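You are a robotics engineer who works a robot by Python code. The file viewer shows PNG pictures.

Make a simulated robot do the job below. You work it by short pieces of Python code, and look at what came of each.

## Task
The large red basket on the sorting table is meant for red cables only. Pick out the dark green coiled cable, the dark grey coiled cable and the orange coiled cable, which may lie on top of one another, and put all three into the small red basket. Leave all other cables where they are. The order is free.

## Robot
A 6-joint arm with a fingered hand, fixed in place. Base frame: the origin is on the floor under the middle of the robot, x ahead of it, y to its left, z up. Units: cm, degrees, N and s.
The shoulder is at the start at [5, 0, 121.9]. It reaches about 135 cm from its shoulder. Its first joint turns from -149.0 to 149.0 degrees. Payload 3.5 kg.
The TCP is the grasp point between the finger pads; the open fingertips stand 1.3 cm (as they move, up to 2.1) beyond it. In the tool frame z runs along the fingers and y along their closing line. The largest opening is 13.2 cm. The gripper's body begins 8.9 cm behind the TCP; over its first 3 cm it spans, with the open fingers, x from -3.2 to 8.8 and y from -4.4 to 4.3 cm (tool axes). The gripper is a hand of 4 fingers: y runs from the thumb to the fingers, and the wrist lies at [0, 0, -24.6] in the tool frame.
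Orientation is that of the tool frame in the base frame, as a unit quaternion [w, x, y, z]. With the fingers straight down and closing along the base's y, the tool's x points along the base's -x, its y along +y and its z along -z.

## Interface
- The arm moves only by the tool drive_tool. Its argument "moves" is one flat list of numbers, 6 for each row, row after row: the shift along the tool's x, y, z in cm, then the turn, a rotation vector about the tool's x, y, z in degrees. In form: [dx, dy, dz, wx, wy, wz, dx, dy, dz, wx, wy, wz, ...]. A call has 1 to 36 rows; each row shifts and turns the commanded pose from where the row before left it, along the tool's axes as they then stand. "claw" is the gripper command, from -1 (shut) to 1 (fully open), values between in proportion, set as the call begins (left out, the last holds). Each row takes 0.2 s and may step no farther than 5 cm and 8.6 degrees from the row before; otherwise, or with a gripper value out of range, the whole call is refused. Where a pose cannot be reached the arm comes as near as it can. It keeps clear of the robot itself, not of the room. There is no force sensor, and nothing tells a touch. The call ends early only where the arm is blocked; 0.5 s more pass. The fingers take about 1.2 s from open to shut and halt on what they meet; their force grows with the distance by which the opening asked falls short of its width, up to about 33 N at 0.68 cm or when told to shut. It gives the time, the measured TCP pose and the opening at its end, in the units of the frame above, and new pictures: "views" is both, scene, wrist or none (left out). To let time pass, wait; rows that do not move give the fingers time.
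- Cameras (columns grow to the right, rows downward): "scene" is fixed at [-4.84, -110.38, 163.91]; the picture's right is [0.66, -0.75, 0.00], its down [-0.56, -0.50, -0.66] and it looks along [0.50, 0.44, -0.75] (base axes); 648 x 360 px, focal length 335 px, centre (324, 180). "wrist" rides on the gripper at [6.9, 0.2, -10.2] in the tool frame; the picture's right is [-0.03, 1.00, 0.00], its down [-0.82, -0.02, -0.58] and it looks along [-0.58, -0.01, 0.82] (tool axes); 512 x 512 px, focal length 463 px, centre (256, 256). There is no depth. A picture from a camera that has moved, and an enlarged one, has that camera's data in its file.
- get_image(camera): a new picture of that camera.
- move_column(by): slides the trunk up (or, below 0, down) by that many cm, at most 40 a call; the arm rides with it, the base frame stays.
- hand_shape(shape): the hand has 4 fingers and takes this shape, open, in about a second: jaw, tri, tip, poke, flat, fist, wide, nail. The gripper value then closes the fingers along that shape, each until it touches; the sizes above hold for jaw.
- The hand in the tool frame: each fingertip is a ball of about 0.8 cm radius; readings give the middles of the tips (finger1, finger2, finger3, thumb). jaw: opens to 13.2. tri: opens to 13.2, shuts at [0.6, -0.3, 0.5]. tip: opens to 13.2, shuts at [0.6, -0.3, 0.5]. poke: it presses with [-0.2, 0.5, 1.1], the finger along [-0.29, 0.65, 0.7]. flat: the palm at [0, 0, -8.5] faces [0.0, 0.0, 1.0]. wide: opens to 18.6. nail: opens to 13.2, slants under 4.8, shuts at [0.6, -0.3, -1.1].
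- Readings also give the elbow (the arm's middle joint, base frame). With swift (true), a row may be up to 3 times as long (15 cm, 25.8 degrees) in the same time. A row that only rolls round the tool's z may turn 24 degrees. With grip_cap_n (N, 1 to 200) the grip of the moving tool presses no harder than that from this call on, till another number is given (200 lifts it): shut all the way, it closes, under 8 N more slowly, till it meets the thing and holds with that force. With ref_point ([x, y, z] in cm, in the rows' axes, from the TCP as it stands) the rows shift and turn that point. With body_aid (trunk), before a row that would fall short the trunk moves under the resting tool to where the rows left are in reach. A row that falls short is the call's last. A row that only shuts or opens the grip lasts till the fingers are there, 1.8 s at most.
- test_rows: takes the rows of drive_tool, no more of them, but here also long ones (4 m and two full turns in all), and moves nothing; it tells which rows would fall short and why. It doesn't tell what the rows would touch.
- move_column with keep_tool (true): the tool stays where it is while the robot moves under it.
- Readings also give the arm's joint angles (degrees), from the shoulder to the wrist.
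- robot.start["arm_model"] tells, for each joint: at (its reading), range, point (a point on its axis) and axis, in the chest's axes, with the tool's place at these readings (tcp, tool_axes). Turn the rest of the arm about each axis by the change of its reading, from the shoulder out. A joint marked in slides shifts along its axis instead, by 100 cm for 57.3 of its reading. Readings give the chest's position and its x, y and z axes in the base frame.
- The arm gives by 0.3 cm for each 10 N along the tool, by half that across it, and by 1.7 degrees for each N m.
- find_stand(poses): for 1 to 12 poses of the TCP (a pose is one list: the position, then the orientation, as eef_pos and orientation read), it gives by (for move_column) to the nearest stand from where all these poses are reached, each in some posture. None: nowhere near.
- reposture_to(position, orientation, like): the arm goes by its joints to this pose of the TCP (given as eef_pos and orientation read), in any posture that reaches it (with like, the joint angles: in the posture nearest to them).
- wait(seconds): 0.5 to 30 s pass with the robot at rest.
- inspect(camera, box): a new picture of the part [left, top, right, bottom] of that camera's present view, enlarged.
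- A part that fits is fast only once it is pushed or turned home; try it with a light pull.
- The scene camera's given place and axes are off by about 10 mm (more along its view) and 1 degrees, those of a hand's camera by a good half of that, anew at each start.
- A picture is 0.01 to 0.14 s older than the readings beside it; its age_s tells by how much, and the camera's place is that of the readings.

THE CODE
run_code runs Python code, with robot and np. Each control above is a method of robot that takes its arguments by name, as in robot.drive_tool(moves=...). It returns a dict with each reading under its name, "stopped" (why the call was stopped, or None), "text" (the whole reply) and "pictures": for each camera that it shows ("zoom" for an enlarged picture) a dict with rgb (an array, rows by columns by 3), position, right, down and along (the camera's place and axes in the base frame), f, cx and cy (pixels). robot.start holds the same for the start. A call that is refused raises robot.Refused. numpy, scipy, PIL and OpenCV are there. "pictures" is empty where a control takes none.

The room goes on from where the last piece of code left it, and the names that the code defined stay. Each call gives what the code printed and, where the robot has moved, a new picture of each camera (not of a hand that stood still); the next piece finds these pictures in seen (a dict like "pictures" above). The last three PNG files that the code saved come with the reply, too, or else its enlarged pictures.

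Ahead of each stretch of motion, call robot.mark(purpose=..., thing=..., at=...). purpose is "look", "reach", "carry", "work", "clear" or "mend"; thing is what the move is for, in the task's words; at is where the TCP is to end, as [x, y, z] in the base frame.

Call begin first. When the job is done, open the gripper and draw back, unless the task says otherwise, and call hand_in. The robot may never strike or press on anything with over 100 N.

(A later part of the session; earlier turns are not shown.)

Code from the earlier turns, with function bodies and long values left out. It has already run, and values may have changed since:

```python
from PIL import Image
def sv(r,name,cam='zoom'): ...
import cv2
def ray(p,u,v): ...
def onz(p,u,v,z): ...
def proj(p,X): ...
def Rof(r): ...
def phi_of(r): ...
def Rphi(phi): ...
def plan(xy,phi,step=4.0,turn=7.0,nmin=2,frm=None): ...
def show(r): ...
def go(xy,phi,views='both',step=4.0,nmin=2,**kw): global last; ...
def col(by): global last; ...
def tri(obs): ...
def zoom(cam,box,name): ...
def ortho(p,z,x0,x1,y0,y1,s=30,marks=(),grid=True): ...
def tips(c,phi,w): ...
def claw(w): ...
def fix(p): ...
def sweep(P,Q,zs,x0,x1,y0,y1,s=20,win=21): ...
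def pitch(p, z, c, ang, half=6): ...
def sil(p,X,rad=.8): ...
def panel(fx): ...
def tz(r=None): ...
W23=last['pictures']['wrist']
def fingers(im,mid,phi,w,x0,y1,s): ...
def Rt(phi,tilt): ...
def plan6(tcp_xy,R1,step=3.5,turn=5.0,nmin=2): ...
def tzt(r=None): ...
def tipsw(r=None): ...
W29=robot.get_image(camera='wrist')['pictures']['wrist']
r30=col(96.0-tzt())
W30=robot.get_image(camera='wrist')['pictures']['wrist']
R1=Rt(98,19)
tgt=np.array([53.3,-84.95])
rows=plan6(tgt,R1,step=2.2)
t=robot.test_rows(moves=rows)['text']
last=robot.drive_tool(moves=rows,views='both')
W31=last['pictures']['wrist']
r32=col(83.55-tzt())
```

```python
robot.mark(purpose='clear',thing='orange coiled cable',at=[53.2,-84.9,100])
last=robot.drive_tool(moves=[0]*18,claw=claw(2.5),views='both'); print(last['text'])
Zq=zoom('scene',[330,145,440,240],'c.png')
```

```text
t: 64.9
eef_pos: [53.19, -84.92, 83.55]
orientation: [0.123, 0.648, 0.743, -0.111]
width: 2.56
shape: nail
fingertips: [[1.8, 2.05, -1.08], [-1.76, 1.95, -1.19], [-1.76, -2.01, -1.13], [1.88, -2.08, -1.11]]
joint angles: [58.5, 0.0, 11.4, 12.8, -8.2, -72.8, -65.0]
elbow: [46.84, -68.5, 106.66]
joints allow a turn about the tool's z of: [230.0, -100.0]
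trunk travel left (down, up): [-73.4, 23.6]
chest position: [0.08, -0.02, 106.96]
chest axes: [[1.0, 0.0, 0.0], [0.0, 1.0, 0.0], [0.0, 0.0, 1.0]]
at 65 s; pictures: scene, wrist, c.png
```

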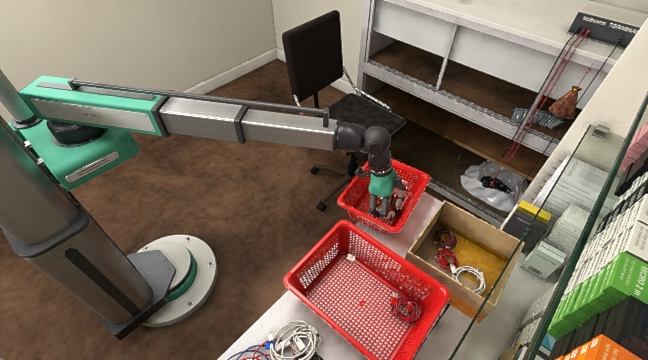

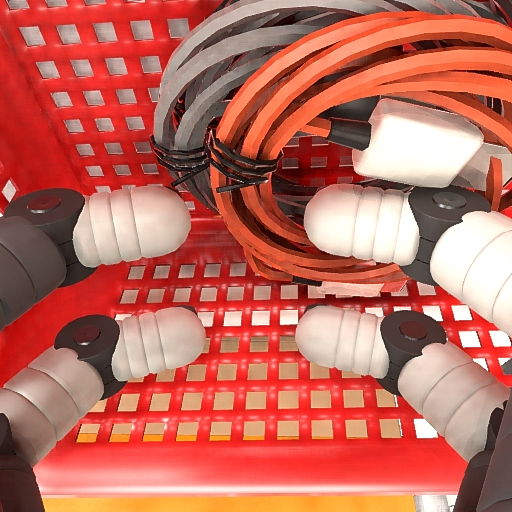

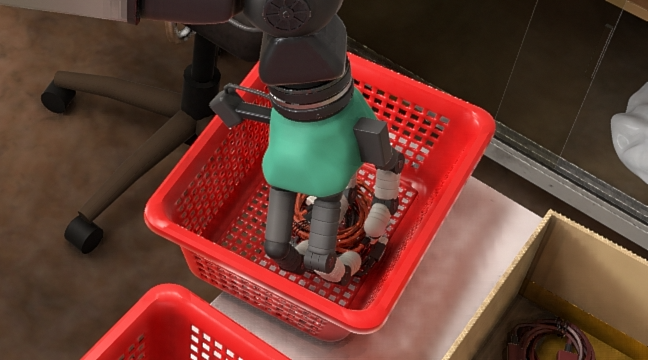

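```python
r=col(100-tzt())
im=robot.get_image(camera='wrist')['pictures']['wrist']['rgb']; Image.fromarray(im).save('a.png')
robot.mark(purpose='clear',thing='small red basket',at=[50,-70,100])
rows=plan6([50,-70],Rt(100,8),step=3.5); t=robot.test_rows(moves=rows)['text']; print(t)
last=robot.drive_tool(moves=rows,claw=1,views='both'); print(last['text'])
Zq=zoom('scene',[325,145,445,240],'c.png')
Zb=zoom('scene',[270,205,470,360],'b.png')
```

```text
{'t': 67.2, 'eef_pos': [53.3, -84.93, 99.92], 'width': 2.54, 'joint angles': [58.5, 0.0, 11.4, 12.8, -8.1, -72.8, -65.0], 'stopped': None} phi 97.9
every row is in reach
fingertips at the last pose, as now bent (base frame): [[51.6, -67.7, 99.8], [52.1, -71.2, 100.3], [48.2, -71.9, 100.3], [47.4, -68.3, 99.8]]
t: 69.0
eef_pos: [49.78, -69.99, 99.0]
orientation: [0.054, 0.64, 0.765, -0.043]
width: 13.15
shape: nail
fingertips: [[1.8, 7.33, 0.5], [-1.77, 7.4, 0.52], [-1.8, -7.33, 0.52], [1.88, -7.42, 0.46]]
joint angles: [56.5, 0.0, 8.4, 9.8, -3.0, -82.6, -66.5]
elbow: [43.62, -58.27, 123.33]
joints allow a turn about the tool's z of: [230.0, -100.0]
trunk travel left (down, up): [-89.8, 7.2]
chest position: [-0.07, -0.03, 123.42]
chest axes: [[1.0, 0.0, 0.0002], [0.0, 1.0, 0.0001], [-0.0002, -0.0001, 1.0]]
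at 69 s; pictures: scene, wrist, a.png, c.png, b.png
```

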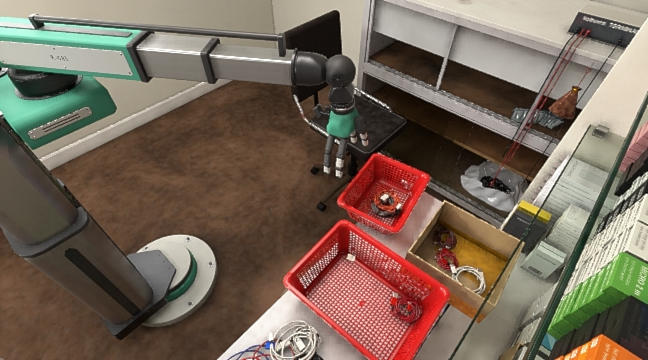

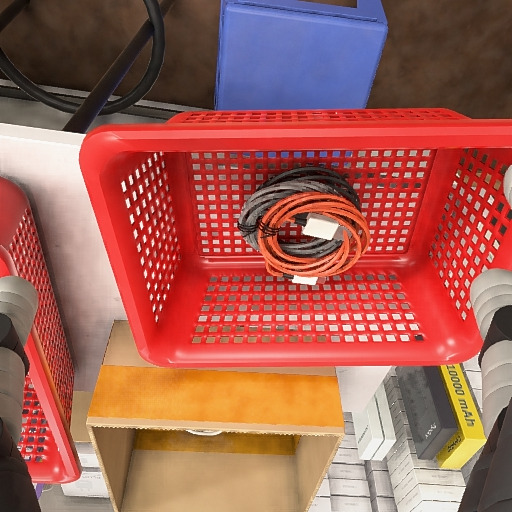

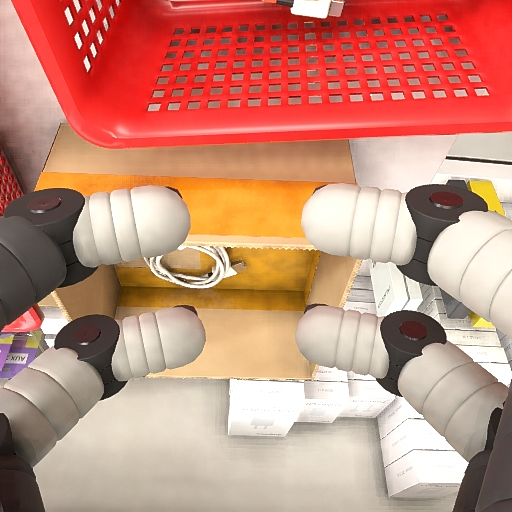

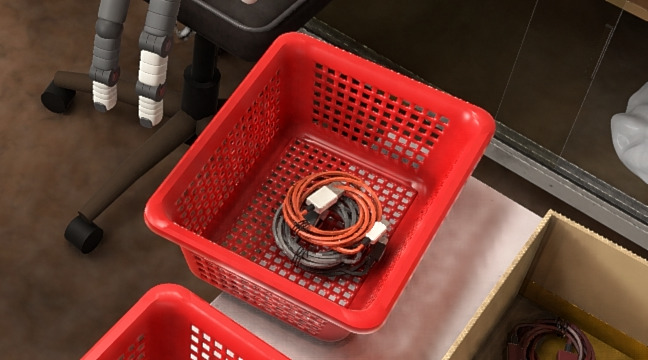

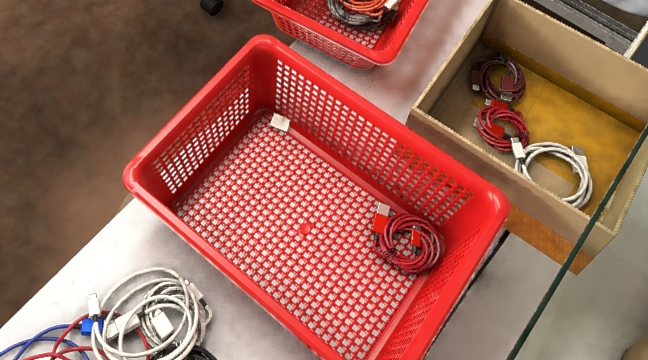

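```python
Z=zoom('wrist',[220,150,390,310],'a.png')
Z=zoom('scene',[335,243,375,273],'b.png')
Z=zoom('scene',[362,185,412,225],'c.png')
```

```text
at 69 s; pictures: a.png, b.png, c.png
```

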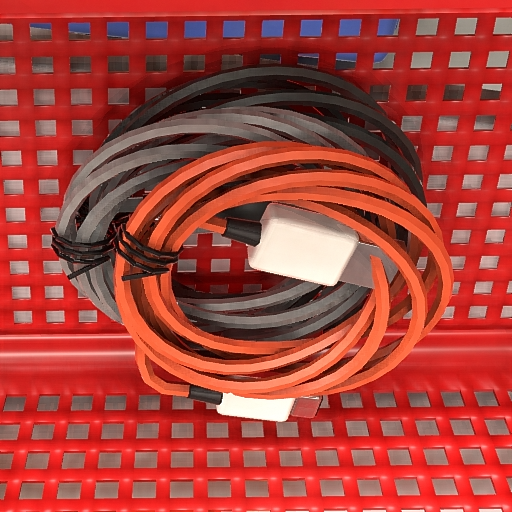

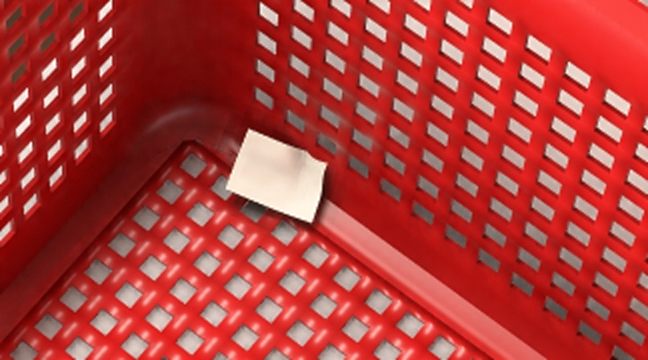

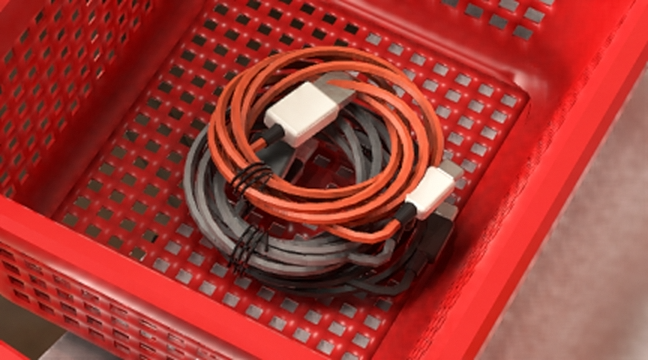

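Request:
hand_in()

```text
Handed in.
```

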